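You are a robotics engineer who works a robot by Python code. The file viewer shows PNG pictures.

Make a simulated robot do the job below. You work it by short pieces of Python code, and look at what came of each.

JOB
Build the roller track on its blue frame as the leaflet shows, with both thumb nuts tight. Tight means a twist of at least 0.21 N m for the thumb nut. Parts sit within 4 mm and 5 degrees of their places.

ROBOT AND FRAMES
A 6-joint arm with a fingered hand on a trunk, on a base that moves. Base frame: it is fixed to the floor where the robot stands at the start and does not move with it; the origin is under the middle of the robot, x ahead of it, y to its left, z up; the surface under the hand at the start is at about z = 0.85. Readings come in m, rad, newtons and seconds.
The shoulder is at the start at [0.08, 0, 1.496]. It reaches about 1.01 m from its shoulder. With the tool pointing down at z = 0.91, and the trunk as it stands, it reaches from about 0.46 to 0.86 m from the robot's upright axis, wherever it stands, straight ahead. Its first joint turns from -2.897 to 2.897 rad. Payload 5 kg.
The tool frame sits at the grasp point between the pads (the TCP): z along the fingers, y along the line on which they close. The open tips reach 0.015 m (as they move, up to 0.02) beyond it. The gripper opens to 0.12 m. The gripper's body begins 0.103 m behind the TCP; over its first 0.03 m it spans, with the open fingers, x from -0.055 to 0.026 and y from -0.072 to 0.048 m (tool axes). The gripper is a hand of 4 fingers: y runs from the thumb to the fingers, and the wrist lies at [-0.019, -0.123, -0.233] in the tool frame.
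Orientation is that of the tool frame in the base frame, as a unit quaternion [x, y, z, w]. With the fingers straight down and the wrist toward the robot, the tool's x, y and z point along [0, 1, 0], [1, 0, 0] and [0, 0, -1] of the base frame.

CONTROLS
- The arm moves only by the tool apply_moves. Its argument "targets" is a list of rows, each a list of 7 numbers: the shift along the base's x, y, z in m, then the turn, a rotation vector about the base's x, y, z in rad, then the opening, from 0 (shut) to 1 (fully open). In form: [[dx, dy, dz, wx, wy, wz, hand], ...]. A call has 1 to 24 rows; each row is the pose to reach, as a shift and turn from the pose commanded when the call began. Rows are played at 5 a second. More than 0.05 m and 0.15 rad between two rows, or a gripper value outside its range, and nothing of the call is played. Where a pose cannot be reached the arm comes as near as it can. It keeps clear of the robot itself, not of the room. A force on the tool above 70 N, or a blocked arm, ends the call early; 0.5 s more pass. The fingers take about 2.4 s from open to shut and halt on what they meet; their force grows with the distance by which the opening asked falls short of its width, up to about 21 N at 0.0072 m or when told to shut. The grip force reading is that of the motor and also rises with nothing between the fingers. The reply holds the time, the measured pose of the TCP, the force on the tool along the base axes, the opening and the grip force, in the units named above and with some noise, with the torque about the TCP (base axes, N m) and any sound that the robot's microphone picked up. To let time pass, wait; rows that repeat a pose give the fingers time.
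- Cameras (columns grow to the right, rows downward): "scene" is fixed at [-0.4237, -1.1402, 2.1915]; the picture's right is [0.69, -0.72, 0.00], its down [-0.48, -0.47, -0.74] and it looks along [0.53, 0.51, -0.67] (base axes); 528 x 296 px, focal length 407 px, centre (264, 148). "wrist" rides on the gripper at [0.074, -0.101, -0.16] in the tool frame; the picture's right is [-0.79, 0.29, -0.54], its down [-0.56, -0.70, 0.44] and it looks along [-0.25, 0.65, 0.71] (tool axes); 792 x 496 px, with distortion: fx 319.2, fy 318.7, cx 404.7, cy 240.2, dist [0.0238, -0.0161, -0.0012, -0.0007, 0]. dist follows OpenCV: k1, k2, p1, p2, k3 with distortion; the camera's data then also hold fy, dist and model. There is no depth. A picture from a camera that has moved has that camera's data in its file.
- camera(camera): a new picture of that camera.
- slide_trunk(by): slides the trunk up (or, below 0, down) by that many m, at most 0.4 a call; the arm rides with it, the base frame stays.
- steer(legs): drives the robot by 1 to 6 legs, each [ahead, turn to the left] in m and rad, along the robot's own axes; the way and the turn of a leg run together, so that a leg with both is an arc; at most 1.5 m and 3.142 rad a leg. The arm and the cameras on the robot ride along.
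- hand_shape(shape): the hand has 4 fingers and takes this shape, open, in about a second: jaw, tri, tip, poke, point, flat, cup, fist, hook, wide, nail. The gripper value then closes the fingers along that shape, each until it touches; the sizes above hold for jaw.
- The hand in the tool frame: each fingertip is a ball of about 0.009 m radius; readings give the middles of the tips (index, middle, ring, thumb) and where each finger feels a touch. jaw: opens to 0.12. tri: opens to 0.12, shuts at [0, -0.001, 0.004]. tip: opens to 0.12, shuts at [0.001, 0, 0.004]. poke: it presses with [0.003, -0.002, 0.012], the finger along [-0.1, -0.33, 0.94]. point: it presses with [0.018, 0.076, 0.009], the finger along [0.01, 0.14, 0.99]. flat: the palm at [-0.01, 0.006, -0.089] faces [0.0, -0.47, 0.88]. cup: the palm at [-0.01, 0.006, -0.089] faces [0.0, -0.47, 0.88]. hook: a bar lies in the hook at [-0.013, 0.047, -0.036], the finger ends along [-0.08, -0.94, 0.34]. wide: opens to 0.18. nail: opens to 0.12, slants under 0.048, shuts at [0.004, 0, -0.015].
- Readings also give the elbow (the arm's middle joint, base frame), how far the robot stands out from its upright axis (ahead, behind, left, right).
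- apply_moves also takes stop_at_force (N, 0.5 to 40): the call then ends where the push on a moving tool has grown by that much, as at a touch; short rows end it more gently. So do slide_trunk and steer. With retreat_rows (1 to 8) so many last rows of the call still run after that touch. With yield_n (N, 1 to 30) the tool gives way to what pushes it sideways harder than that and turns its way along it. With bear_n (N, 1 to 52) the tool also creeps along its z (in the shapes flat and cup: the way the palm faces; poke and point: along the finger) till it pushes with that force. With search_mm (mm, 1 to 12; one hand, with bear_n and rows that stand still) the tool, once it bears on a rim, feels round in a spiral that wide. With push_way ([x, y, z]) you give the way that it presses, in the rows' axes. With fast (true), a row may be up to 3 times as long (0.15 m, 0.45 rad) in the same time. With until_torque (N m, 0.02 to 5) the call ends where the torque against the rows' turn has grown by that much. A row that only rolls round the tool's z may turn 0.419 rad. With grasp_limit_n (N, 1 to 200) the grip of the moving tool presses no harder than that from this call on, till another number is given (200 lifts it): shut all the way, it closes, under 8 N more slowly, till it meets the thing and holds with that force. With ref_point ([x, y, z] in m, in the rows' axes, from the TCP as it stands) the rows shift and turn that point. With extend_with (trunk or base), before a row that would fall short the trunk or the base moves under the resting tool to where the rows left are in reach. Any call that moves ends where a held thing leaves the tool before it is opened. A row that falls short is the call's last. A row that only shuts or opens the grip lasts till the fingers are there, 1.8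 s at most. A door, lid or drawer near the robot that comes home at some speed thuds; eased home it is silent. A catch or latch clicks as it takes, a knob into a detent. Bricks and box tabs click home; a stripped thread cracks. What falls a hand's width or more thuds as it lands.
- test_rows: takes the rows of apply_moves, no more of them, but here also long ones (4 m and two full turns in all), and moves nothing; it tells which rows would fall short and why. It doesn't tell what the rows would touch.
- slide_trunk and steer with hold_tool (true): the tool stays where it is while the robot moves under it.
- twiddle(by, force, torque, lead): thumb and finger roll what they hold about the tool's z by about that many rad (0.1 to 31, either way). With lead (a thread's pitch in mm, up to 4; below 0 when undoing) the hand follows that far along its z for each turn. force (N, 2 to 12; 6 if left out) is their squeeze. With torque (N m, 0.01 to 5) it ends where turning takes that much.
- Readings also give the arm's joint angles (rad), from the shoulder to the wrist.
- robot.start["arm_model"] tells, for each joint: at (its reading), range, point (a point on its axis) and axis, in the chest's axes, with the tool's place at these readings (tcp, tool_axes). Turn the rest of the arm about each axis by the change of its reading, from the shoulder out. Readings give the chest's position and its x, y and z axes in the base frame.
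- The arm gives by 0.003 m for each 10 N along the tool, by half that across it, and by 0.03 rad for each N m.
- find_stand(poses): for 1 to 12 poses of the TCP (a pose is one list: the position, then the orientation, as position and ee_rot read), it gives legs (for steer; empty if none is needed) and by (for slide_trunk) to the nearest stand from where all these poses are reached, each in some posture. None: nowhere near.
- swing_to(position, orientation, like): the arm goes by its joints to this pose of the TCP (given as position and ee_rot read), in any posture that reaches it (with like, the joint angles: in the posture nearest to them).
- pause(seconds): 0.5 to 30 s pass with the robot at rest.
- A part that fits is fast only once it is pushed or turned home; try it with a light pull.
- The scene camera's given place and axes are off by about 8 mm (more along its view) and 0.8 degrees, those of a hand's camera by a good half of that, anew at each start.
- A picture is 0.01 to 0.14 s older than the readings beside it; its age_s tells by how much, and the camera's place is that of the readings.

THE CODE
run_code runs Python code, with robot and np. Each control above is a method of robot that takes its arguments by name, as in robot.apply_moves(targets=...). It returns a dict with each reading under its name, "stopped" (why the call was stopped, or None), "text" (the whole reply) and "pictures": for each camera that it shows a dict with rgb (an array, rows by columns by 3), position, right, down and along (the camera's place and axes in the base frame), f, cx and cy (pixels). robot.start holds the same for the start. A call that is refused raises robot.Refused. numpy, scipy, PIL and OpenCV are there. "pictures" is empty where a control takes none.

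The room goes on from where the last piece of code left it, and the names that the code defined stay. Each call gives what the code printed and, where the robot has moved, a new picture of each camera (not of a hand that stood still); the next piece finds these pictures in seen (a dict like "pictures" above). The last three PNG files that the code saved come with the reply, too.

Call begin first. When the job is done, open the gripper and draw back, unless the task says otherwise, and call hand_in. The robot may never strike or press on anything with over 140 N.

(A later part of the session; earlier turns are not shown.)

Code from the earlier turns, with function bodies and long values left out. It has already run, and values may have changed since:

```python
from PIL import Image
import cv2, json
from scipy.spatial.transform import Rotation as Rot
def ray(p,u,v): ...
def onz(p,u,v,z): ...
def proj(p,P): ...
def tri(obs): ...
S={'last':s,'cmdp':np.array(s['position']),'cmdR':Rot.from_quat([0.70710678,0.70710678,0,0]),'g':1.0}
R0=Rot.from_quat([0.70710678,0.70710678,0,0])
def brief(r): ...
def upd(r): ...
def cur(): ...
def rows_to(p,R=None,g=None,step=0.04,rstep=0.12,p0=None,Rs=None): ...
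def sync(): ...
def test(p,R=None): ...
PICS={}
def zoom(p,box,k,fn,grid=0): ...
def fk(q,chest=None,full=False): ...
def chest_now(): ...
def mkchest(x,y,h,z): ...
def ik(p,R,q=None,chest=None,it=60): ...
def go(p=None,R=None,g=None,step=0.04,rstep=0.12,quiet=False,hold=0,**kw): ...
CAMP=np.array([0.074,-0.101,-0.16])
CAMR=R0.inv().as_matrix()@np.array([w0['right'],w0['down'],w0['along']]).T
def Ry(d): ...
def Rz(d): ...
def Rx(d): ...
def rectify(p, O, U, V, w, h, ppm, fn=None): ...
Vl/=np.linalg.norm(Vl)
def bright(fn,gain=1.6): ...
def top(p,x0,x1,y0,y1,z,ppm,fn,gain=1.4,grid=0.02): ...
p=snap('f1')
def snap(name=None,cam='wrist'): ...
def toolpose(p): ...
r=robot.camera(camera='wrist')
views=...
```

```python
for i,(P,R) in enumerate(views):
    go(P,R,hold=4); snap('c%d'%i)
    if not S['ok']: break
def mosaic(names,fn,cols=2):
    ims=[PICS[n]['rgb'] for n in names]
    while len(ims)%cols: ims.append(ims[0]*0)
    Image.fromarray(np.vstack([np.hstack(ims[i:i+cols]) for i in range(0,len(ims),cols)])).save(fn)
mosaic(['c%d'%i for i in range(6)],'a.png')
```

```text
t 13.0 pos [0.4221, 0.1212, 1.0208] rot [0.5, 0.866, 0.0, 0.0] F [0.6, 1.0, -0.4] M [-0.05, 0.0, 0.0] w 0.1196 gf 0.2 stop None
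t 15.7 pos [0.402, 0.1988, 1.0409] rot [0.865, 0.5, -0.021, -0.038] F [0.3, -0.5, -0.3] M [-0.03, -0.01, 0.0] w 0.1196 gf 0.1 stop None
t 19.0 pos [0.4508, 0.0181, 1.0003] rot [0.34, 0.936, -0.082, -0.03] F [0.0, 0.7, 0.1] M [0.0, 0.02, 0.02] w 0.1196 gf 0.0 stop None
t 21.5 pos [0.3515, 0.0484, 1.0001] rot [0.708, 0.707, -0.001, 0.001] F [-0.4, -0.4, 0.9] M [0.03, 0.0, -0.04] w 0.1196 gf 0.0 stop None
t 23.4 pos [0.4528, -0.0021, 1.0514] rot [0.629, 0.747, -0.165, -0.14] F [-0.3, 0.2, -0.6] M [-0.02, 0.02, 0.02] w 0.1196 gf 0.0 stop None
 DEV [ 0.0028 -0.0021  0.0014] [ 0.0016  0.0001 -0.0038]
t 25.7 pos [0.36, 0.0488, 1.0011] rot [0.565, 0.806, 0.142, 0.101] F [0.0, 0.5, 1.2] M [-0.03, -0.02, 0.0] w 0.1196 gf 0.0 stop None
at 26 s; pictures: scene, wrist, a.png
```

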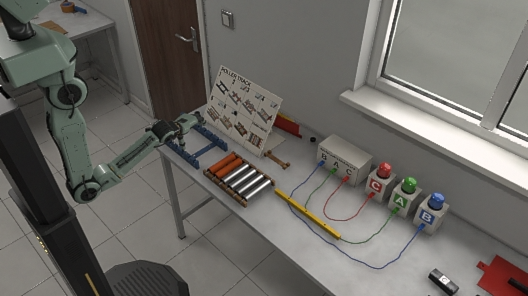

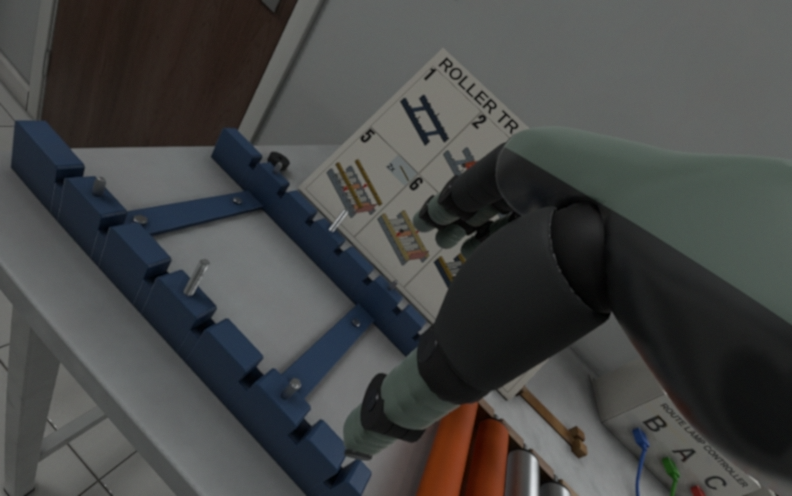

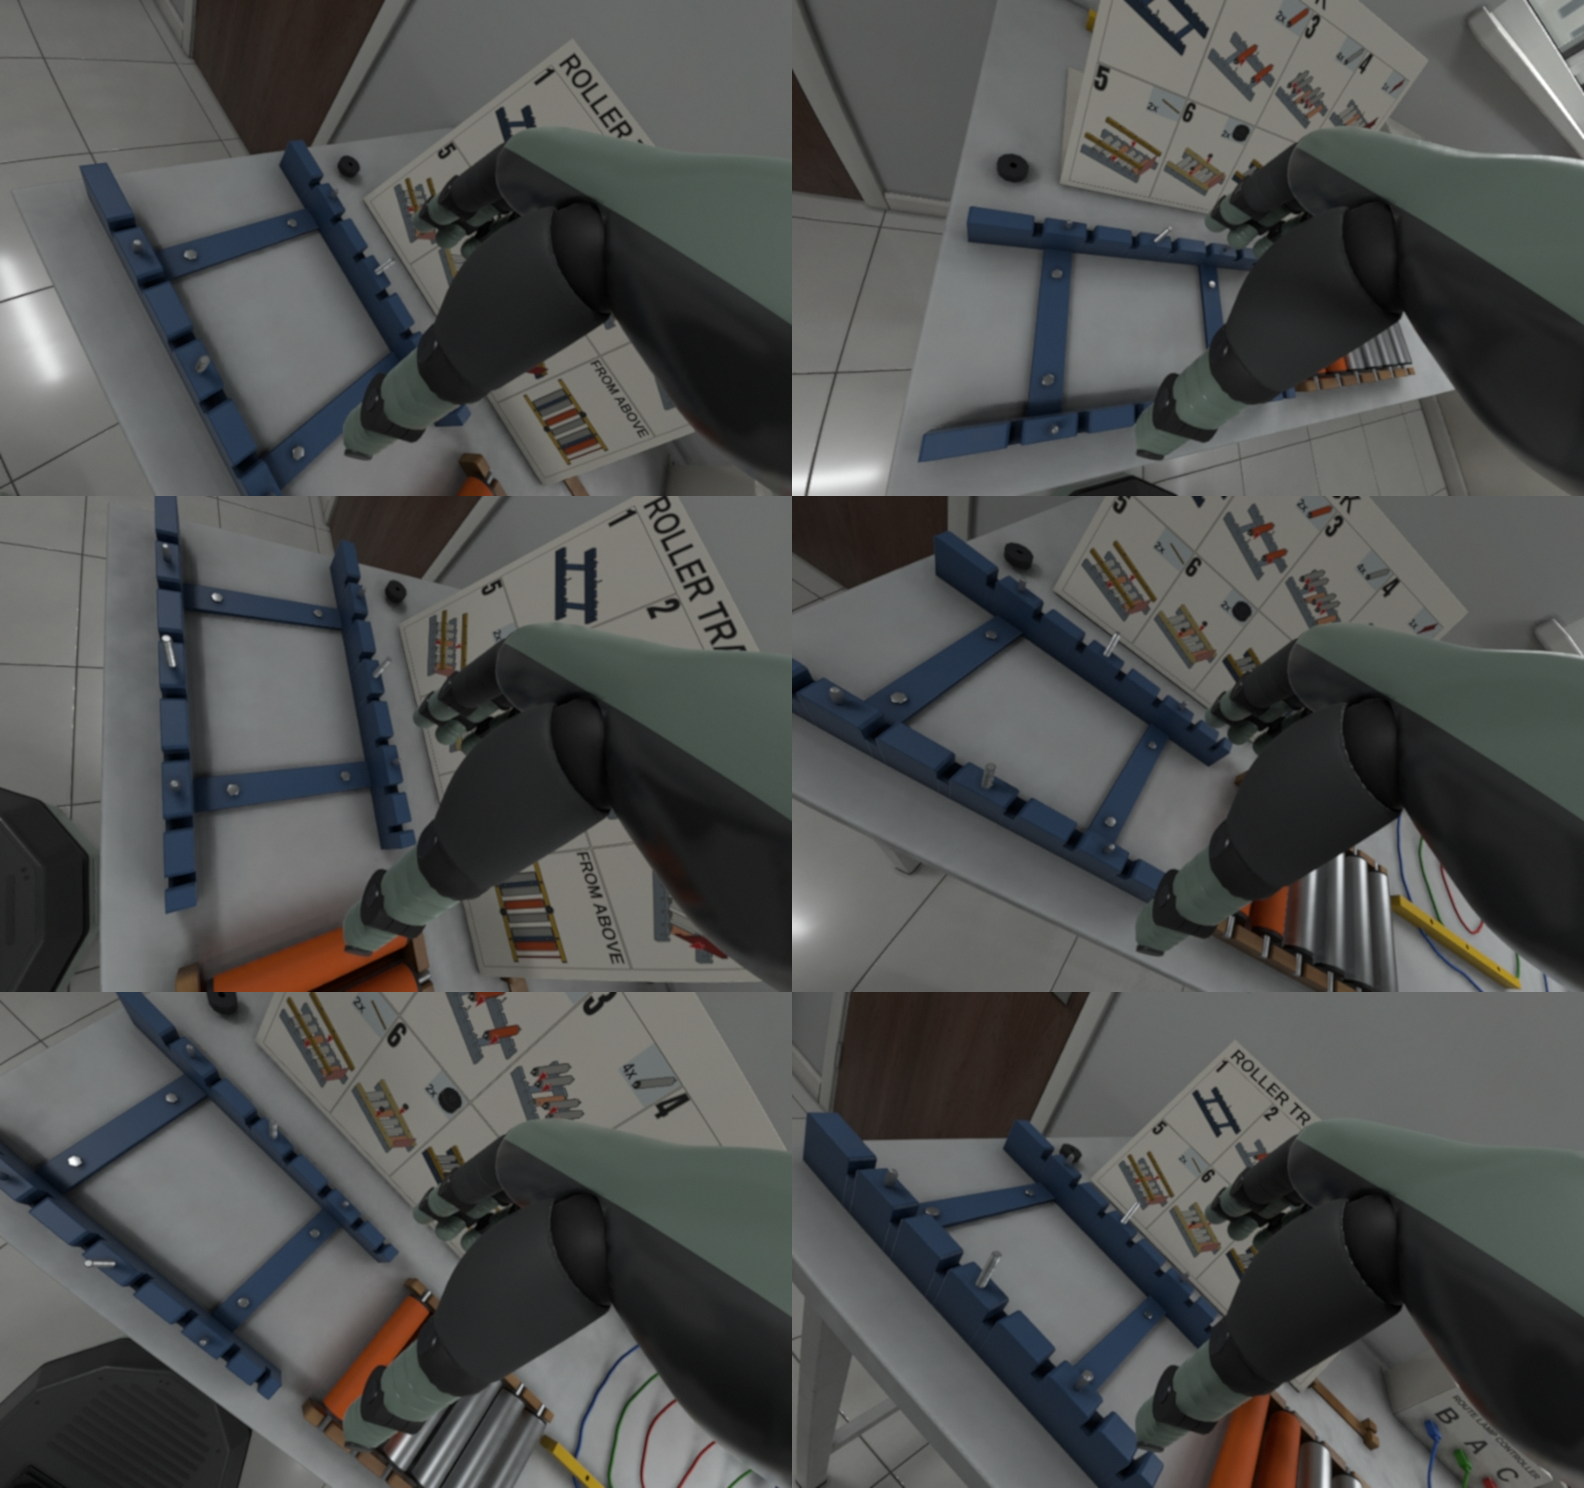

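```python
from scipy.optimize import least_squares
names=['f0','f1','c0','c1','c2','c3','c4','c5','leaf1','leaf2']
tracks=[
 dict(c0=(190,255),c1=(256,380),c2=(217,101),c3=(107,202),c4=(75,169),c5=(141,220),f1=(188,247)),
 dict(c0=(294,222),c1=(265,273),c2=(318,117),c3=(199,139),c4=(172,105),c5=(238,201),f1=(253,177),f0=(40,165)),
 dict(c0=(298,453),c2=(233,294),c3=(318,326),c4=(243,310),f1=(348,341),f0=(153,361)),
 dict(c1=(420,284),c2=(345,280),c3=(360,249),c4=(315,241),c5=(357,324),f1=(388,270),f0=(227,274),leaf1=(121,353))]
for t in tracks: print(tri([(PICS[n],*uv) for n,uv in t.items()]))
# leaflet features
O=np.array([0.725,0.32,1.117])-0.03*Vl; ppm=1200
handmask=np.zeros((496,792),'u1'); cv2.fillPoly(handmask,[np.array([[405,210],[450,165],[520,115],[792,140],[792,496],[700,470],[600,335],[490,405],[365,470],[335,450],[360,380],[425,315],[440,262]])],255)
rect={};msk={}
for n in names:
    p=PICS[n]; rect[n]=cv2.cvtColor(rectify(p,O,[0,-1,0],Vl,0.52,0.36,ppm),cv2.COLOR_RGB2GRAY).astype('f4')
    pm=dict(p); pm['rgb']=255-handmask; msk[n]=cv2.erode((rectify(pm,O,[0,-1,0],Vl,0.52,0.36,ppm)>250).astype('u1'),np.ones((45,45),'u1'))
def leafpt(x,y): return O+(x+.5)/ppm*np.array([0,-1,0])+(y+.5)/ppm*Vl
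ltr=[]
for ref in ['leaf1']:
    m=msk[ref].copy(); m[:45]=0;m[385:]=0;m[:,:85]=0;m[:,575:]=0
    pts=cv2.goodFeaturesToTrack(cv2.GaussianBlur(rect[ref],(0,0),2),60,0.03,22,mask=m,blockSize=15)[:,0].astype(int)
    for x,y in pts:
        T=rect[ref][y-18:y+19,x-18:x+19]; t={ref:tuple(proj(PICS[ref],leafpt(x,y))[0])}
        for n in names:
            if n==ref or not msk[n][y,x]: continue
            x0,y0=max(0,x-43),max(0,y-43)
            res=cv2.matchTemplate(rect[n][y0:y+44,x0:x+44],T,cv2.TM_CCOEFF_NORMED); _,mx,_,(i,j)=cv2.minMaxLoc(res)
            if mx<0.85 or i in(0,res.shape[1]-1) or j in (0,res.shape[0]-1): continue
            dx=0.5*(res[j,i-1]-res[j,i+1])/(res[j,i-1]-2*mx+res[j,i+1]); dy=0.5*(res[j-1,i]-res[j+1,i])/(res[j-1,i]-2*mx+res[j+1,i])
            t[n]=tuple(proj(PICS[n],leafpt(x0+i+dx+18,y0+j+dy+18))[0])
        if len(t)>=4: ltr.append(t)
print(len(ltr),sum(len(t) for t in ltr))
alltr=tracks+ltr
TP={n:toolpose(PICS[n]) for n in names}
def campose(tp,cal,d=None):
    t,R=tp
    if d is not None: t=t+d[:3]; R=Rot.from_rotvec(d[3:])*R
    Rc=R.as_matrix()@CAMR@Rot.from_rotvec(cal[3:6]).as_matrix()
    return t+R.apply(CAMP+cal[:3]),Rc
def mk(p,pose):
    q=dict(p); q['position']=pose[0]; q['right'],q['down'],q['along']=pose[1].T; return q
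X0=np.array([tri([(PICS[n],*uv) for n,uv in t.items()])[0] for t in alltr])
idx={n:[i for i,t in enumerate(alltr) if n in t] for n in names}
uvs={n:np.array([alltr[i][n] for i in idx[n]]) for n in names}
def res(x):
    cal=x[:6];D=x[6:6+6*len(names)].reshape(-1,6);X=x[6+6*len(names):].reshape(-1,3);out=[]
    for k,n in enumerate(names):
        if len(idx[n]): out.append((proj(mk(PICS[n],campose(TP[n],cal,D[k])),X[idx[n]])-uvs[n]).ravel()/0.5)
    out.append((D/np.array([.0006]*3+[.002]*3)).ravel()); out.append(cal/np.array([.005]*3+[.01]*3))
    return np.concatenate(out)
x0=np.r_[np.zeros(6+6*len(names)),X0.ravel()]
sol=least_squares(res,x0,loss='soft_l1',x_scale=0.001,max_nfev=30)
print(np.sqrt(np.mean(res(x0)**2)),np.sqrt(np.mean(sol.fun**2)))
CAL=sol.x[:6]; print('cal',CAL); print(np.sqrt(np.diag(np.linalg.inv(sol.jac.T@sol.jac)))[:6])
print(sol.x[6:6+6*len(names)].reshape(-1,6)); print(sol.x[6+6*len(names):].reshape(-1,3)[:4])
```

```text
(array([0.3711, 0.259 , 0.8636]), [0.0026, 0.0037, 0.0038, 0.0007, 0.0013, 0.0032, 0.0034])
(array([0.473 , 0.2579, 0.8643]), [0.0014, 0.0041, 0.0036, 0.0008, 0.0015, 0.0036, 0.0028, 0.0026])
(array([0.3681, 0.0649, 0.865 ]), [0.0029, 0.0022, 0.0005, 0.0016, 0.0043, 0.0014])
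(array([0.4701, 0.0631, 0.8629]), [0.0046, 0.0028, 0.0008, 0.0012, 0.005, 0.0034, 0.0023, 0.0033])
38 207
2.819557417852714 0.39906385092528635
cal [-0.0019  0.0026  0.01   -0.0069  0.0058  0.0011]
[0.001  0.001  0.0014 0.0026 0.0019 0.0023]
[[ 0.0003  0.0002  0.0001 -0.0001 -0.0005  0.0001]
 [-0.0011 -0.0004  0.0004  0.0003  0.     -0.0012]
 [ 0.0001  0.0004 -0.0003 -0.0008  0.0002 -0.0002]
 [-0.0006 -0.0003 -0.     -0.0002  0.0001 -0.0013]
 [-0.0001 -0.0014  0.     -0.0009 -0.0005  0.0002]
 [ 0.0005 -0.     -0.0001  0.0005  0.0006 -0.0006]
 [ 0.0007  0.0003  0.0001  0.0014 -0.0006  0.0003]
 [-0.0001  0.0006  0.0005  0.0006 -0.0006  0.0005]
 [-0.      0.0008 -0.0003 -0.0001  0.0004  0.0014]
 [ 0.     -0.0012 -0.0002 -0.0011  0.0001 -0.0001]]
[[0.3724 0.253  0.8581]
 [0.473  0.2513 0.8579]
 [0.3691 0.0609 0.8576]
 [0.4691 0.059  0.8585]]
at 26 s; pictures: none, as the robot has not moved
```

```python
from PIL import ImageDraw
DD=dict(zip(names,sol.x[6:6+6*len(names)].reshape(-1,6)))
def fix(p,d=None):
    if p.get('fixed'): return p
    tp=toolpose(p); q=mk(p,campose(tp,CAL,d)); q['fixed']=True; q['tp']=tp; return q
RAW=dict(PICS)
for n in list(PICS):
    if 'dist' in PICS[n]: PICS[n]=fix(PICS[n],DD.get(n))
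def snap(name=None,cam='wrist'):
    r=robot.camera(camera=cam); p=r['pictures'][cam]
    if cam=='wrist': p=fix(p)
    if name: PICS[name]=p
    return p
def overlay_tips(p,fn,box=(300,150,560,490),k=3,extra=()):
    t,R=p['tp']; im=Image.fromarray(np.clip(p['rgb']*1.4,0,255).astype('u1')).crop(box); im=im.resize((im.width*k,im.height*k),Image.BICUBIC); d=ImageDraw.Draw(im)
    for f in S['last']['fingertips']:
        P=t+R.apply(f); uv=proj(p,P)[0]; rr=0.009*319/((P-p['position'])@p['along'])*k
        x,y=(uv-box[:2]+.5)*k; d.ellipse([x-rr,y-rr,x+rr,y+rr],outline=(255,0,0))
    for P in extra:
        x,y=(proj(p,P)[0]-box[:2]+.5)*k; d.ellipse([x-3,y-3,x+3,y+3],outline=(0,255,255))
    im.save(fn)
p=snap(); overlay_tips(p,'a.png')
top(PICS['f1'],0.3,0.56,-0.03,0.36,0.89,4000,'b.png',grid=0.01);
top(PICS['c2'],0.3,0.56,-0.03,0.36,0.89,4000,'c.png',grid=0.01);
```

```text
at 26 s; pictures: a.png, b.png, c.png
```

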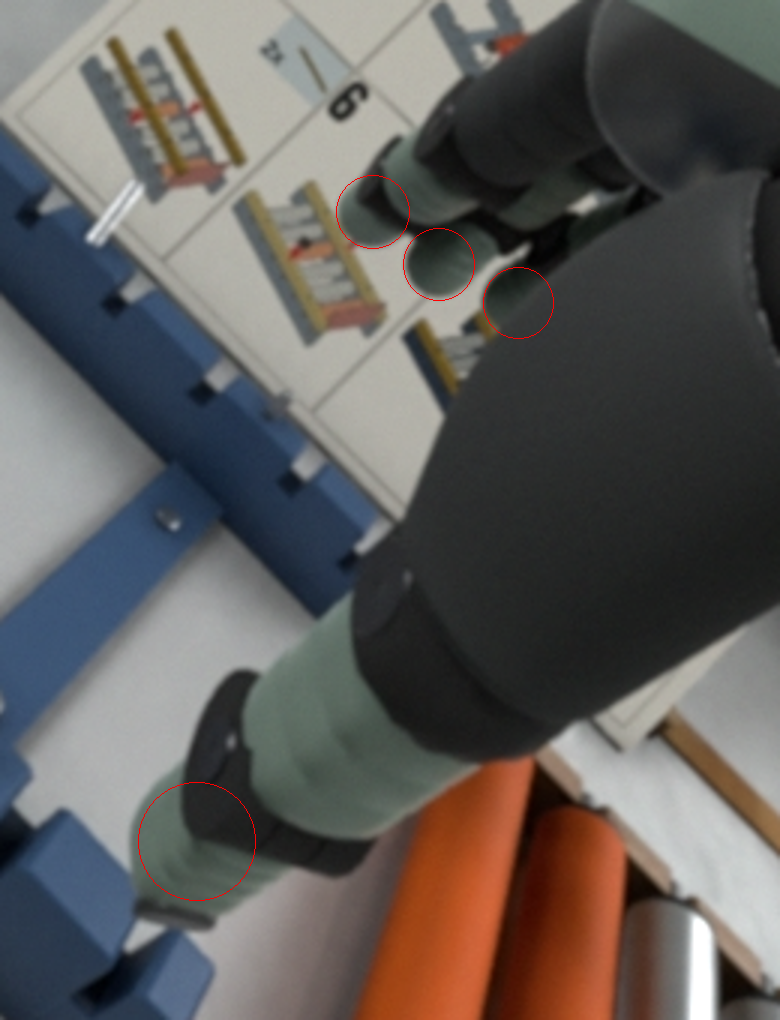

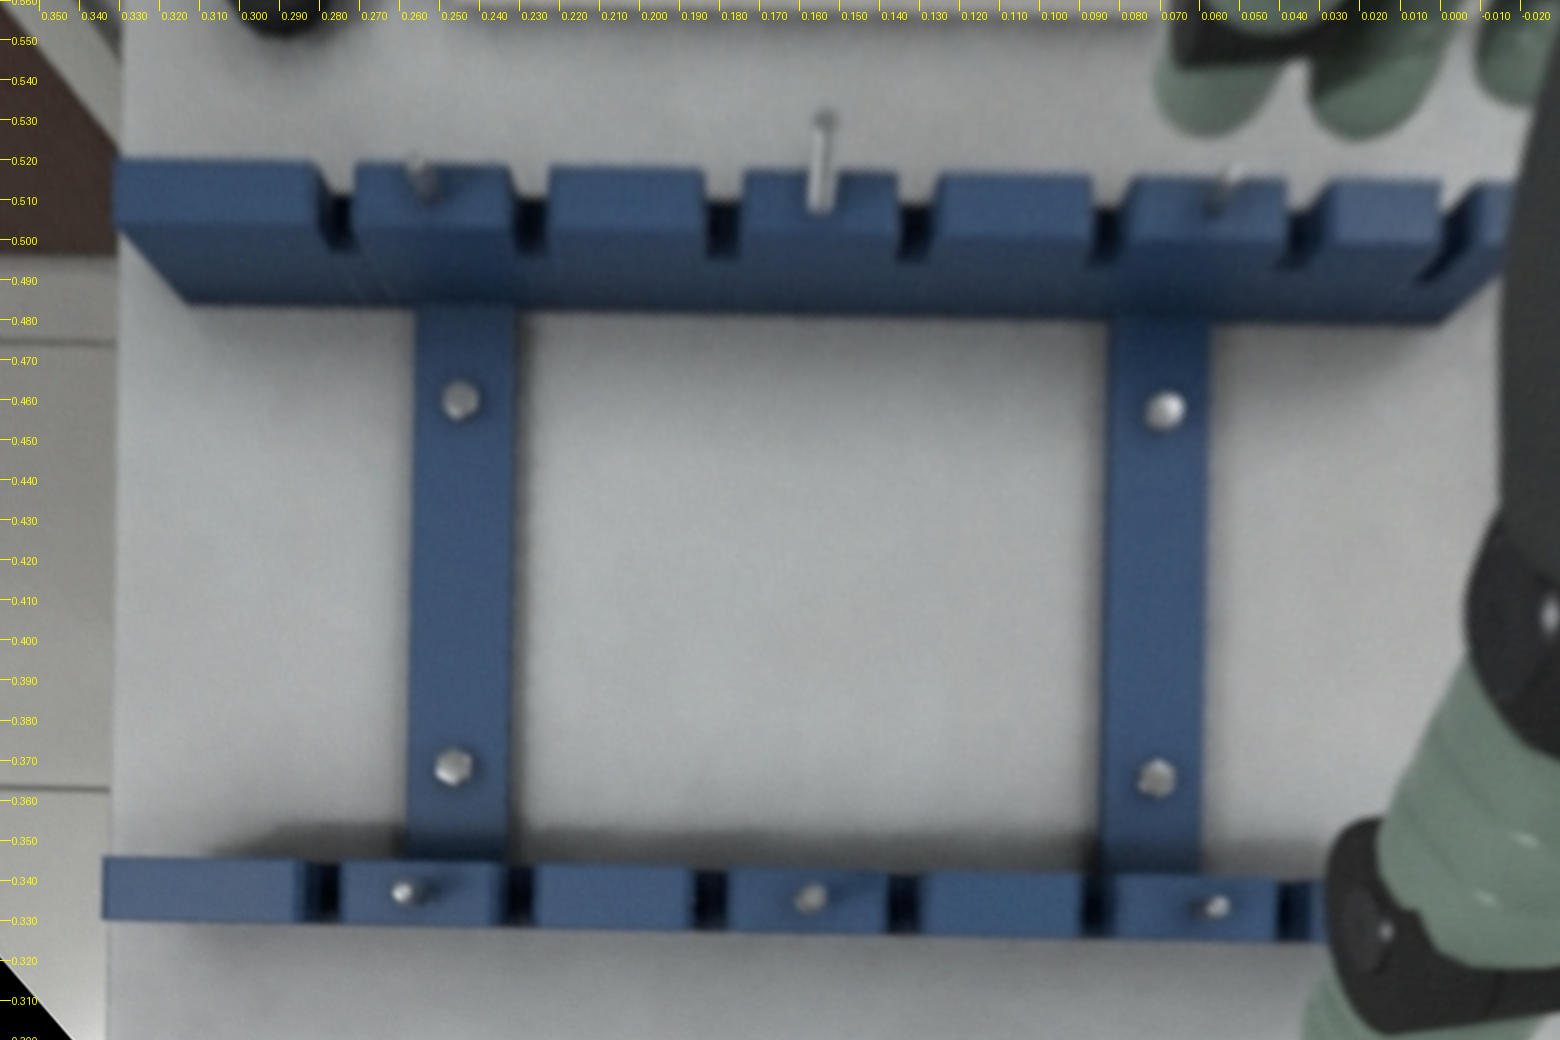

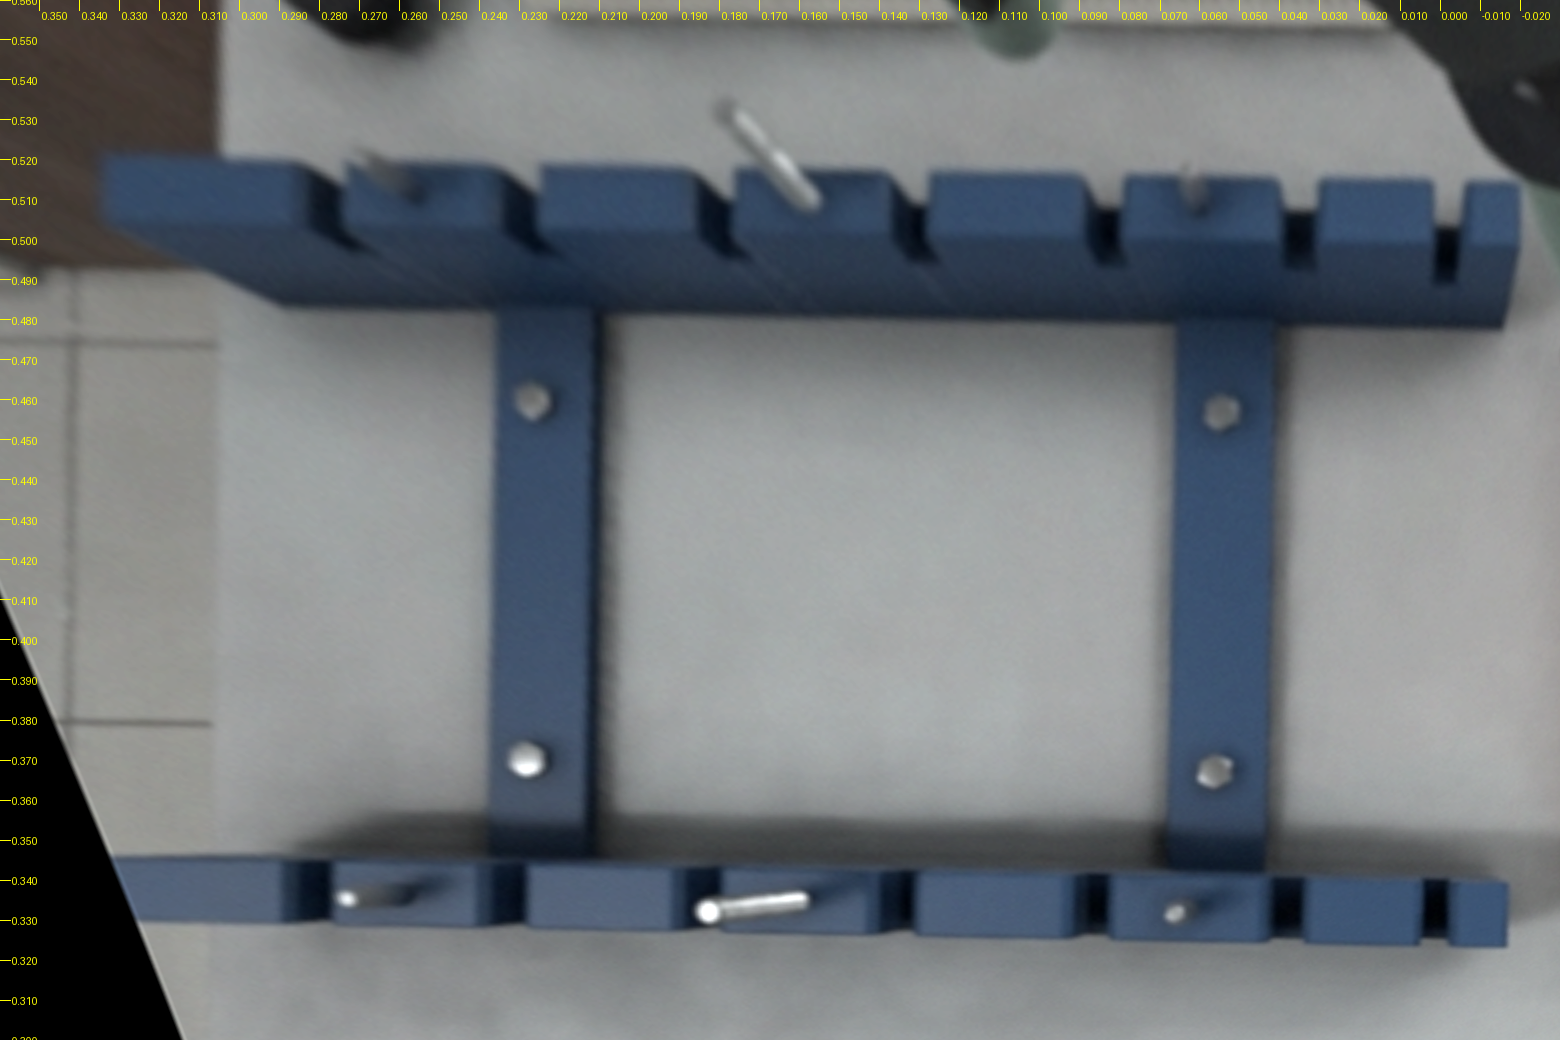

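```python
def toppix(p,x1,y1,z,ppm,u,v):
    return proj(p,[x1-v/ppm,y1-u/ppm,z])[0]
def T2(*obs):
    return tri([(PICS[n],*toppix(PICS[n],0.56,0.36,0.89,4000,u,v)) for n,u,v in obs])
print('far stud top',T2(('f1',825,120),('c2',725,108)))
print('near stud top',T2(('f1',811,899),('c2',708,911)))
print('near pinL',T2(('f1',402,892),('c2',346,898)))
print('near pinR',T2(('f1',1218,906),('c2',1175,913)))
print('far rail L back',T2(('f1',114,158),('c2',103,155)))
print('far slot3 back L',T2(('f1',703,170),('c2',688,168)))
go([0.42,-0.12,1.04],Rz(0)*Ry(5)*R0,hold=4); snap('r0')
go([0.45,-0.32,1.04],Rz(30)*Ry(10)*R0,hold=4); snap('r1')
go([0.45,-0.26,1.02],Rz(88)*R0,hold=4); snap('r2')
mosaic(['r0','r1','r2'],'a.png')
```

```text
far stud top (array([0.5077, 0.1557, 0.9276]), [0.0003, 0.0003])
near stud top (array([0.3344, 0.1589, 0.9284]), [0.0003, 0.0003])
near pinL (array([0.3364, 0.2544, 0.91  ]), [0.0001, 0.0001])
near pinR (array([0.3331, 0.0622, 0.9098]), [0.0001, 0.0001])
far rail L back (array([0.5187, 0.3299, 0.8937]), [0.0002, 0.0002])
far slot3 back L (array([0.5141, 0.184 , 0.8961]), [0.0001, 0.0001])
t 27.6 pos [0.4223, -0.1221, 1.0387] rot [0.707, 0.706, -0.029, -0.032] F [-0.3, 0.0, 0.4] M [0.01, -0.01, -0.01] w 0.1196 gf 0.1 stop None
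 DEV [ 0.0023 -0.0021 -0.0013] [ 0.0042 -0.001  -0.0016]
t 29.9 pos [0.4519, -0.3227, 1.0396] rot [0.499, 0.862, -0.075, -0.046] F [-0.2, 0.8, -0.1] M [-0.01, -0.01, 0.0] w 0.1196 gf 0.1 stop None
 DEV [ 0.0019 -0.0027 -0.0004] [ 0.0031  0.0036 -0.0027]
t 32.6 pos [0.4521, -0.2602, 1.0212] rot [0.018, 1.0, 0.002, -0.001] F [0.3, 0.8, -0.1] M [-0.01, -0.02, 0.02] w 0.1196 gf 0.1 stop None
at 33 s; pictures: scene, wrist, a.png
```

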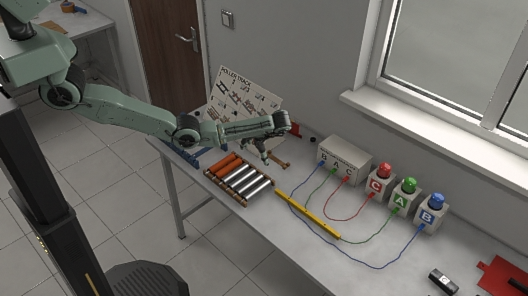

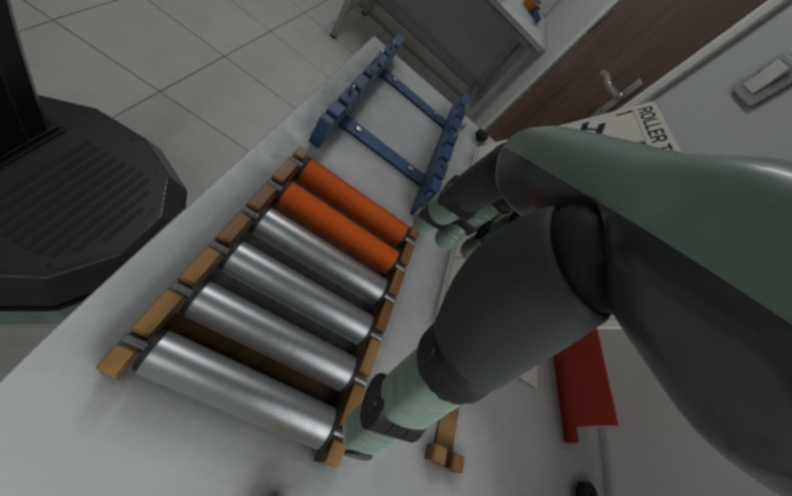

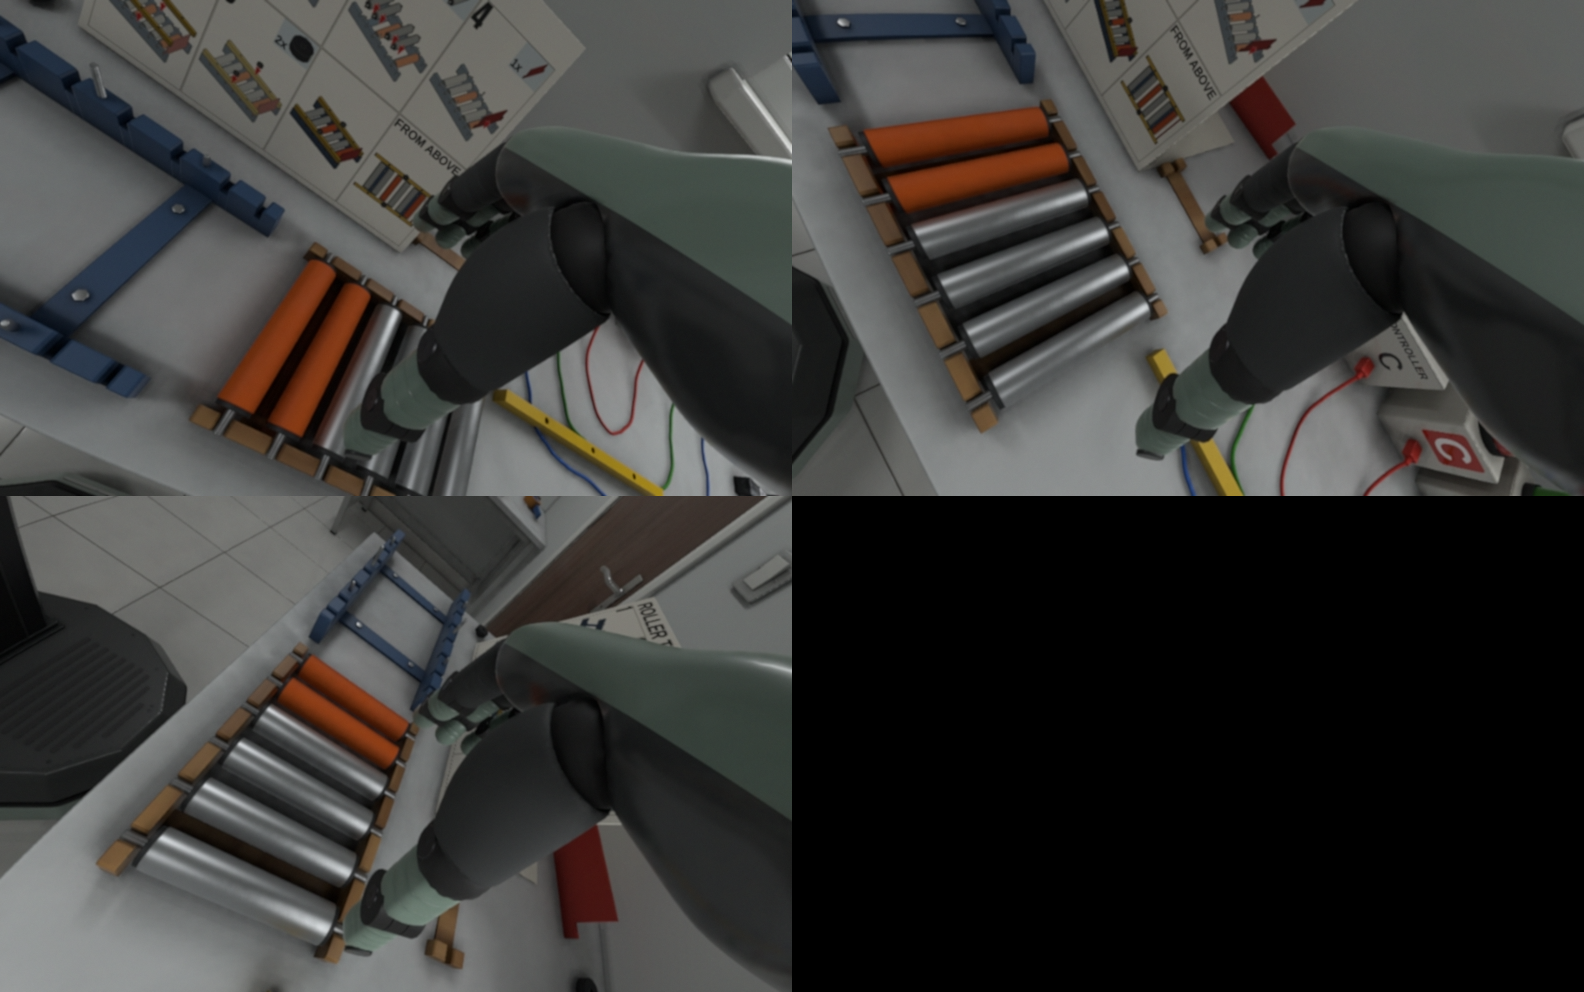

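```python
for n,f in (('r0','a.png'),('r1','b.png'),('r2','c.png')):
    top(PICS[n],0.29,0.53,-0.36,-0.02,0.875,4000,f,grid=0.01)
```

```text
at 33 s; pictures: a.png, b.png, c.png
```

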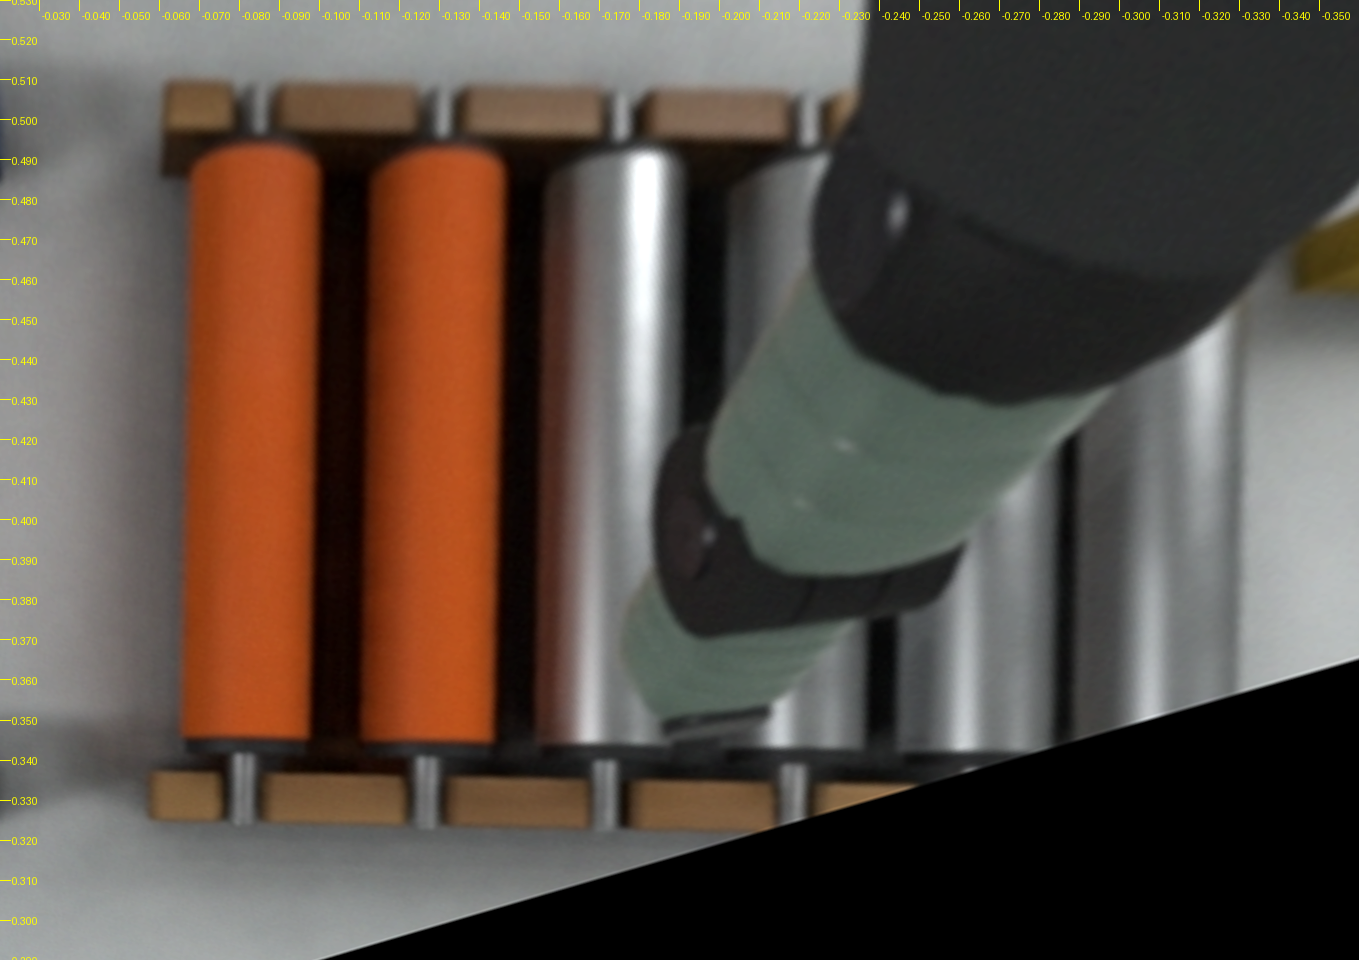

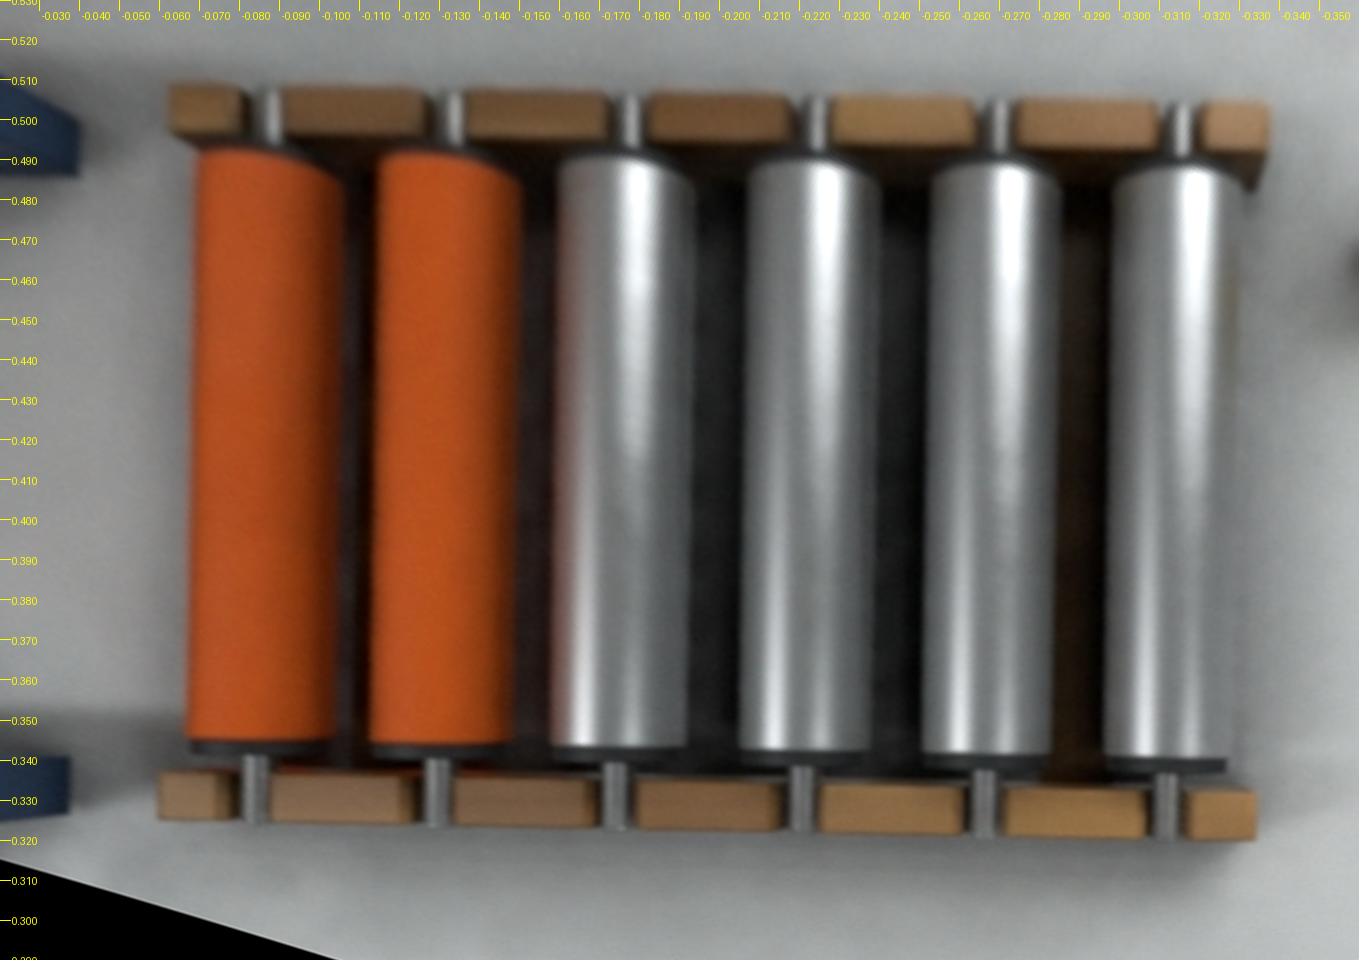

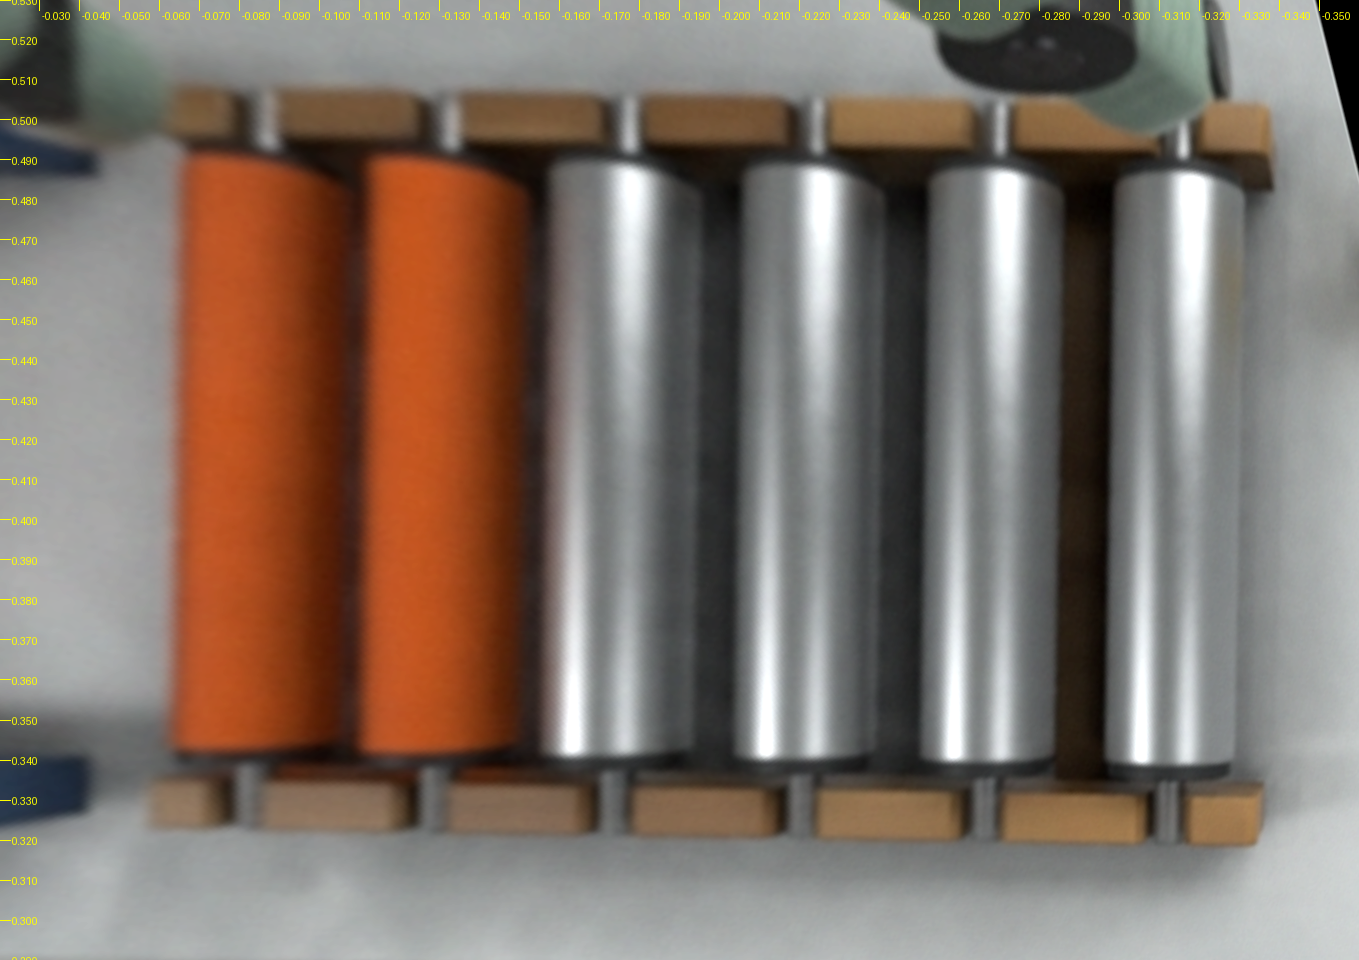

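```python
def T3(x1,y1,z,ppm,*obs):
    return tri([(PICS[n],*toppix(PICS[n],x1,y1,z,ppm,u,v)) for n,u,v in obs])
print(T3(0.53,-0.02,0.875,4000,('r0',243,790),('r1',255,790),('r2',250,795)))
print(T3(0.53,-0.02,0.875,4000,('r0',427,793),('r1',437,793),('r2',433,798)))
print(T3(0.53,-0.02,0.875,4000,('r0',604,796),('r1',615,796),('r2',613,802)))
print(T3(0.53,-0.02,0.875,4000,('r0',793,800),('r1',801,800),('r2',799,805)))
print(T3(0.53,-0.02,0.875,4000,('r0',258,108),('r1',271,110),('r2',263,115)))
print(T3(0.53,-0.02,0.875,4000,('r0',808,116),('r1',816,120),('r2',816,122)))
r=go(g=0.3,hold=3); print(r['fingertips']); p=snap('j1'); overlay_tips(p,'a.png',box=(280,130,620,470))
r=upd(robot.hand_shape(shape='tri')); r=go(g=0.3,hold=5); print(r['fingertips']); p=snap('j2'); overlay_tips(p,'b.png',box=(280,130,620,470))
zoom(snap(cam='scene'),(230,100,320,180),10,'c.png')
```

```text
(array([ 0.3319, -0.0813,  0.8728]), [0.0006, 0.0009, 0.0011])
(array([ 0.3312, -0.1275,  0.8732]), [0.0006, 0.0008, 0.0011])
(array([ 0.3303, -0.1722,  0.8726]), [0.0007, 0.0008, 0.0012])
(array([ 0.3295, -0.2194,  0.8734]), [0.0006, 0.0006, 0.001])
(array([ 0.5031, -0.0851,  0.8732]), [0.0009, 0.0014, 0.0014])
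(array([ 0.5011, -0.2231,  0.8728]), [0.0009, 0.0004, 0.0007])
t 35.2 pos [0.452, -0.2603, 1.0213] rot [0.018, 1.0, 0.002, -0.001] F [-0.7, -0.1, 0.3] M [-0.01, 0.0, -0.01] w 0.0349 gf 0.2 stop None
[[0.0081, 0.0271, 0.0041], [-0.0141, 0.027, 0.0047], [-0.0349, 0.028, 0.0001], [-0.0005, -0.0277, 0.0043]]
t 38.9 pos [0.452, -0.2603, 1.0213] rot [0.018, 1.0, 0.002, -0.001] F [-0.6, 0.5, -0.4] M [-0.01, 0.02, 0.01] w 0.0368 gf 0.1 stop None
[[0.0107, 0.0277, 0.005], [-0.0114, 0.0289, 0.0049], [-0.0334, -0.008, -0.0644], [0.0004, -0.0277, 0.0032]]
at 39 s; pictures: scene, wrist, a.png, b.png, c.png
```

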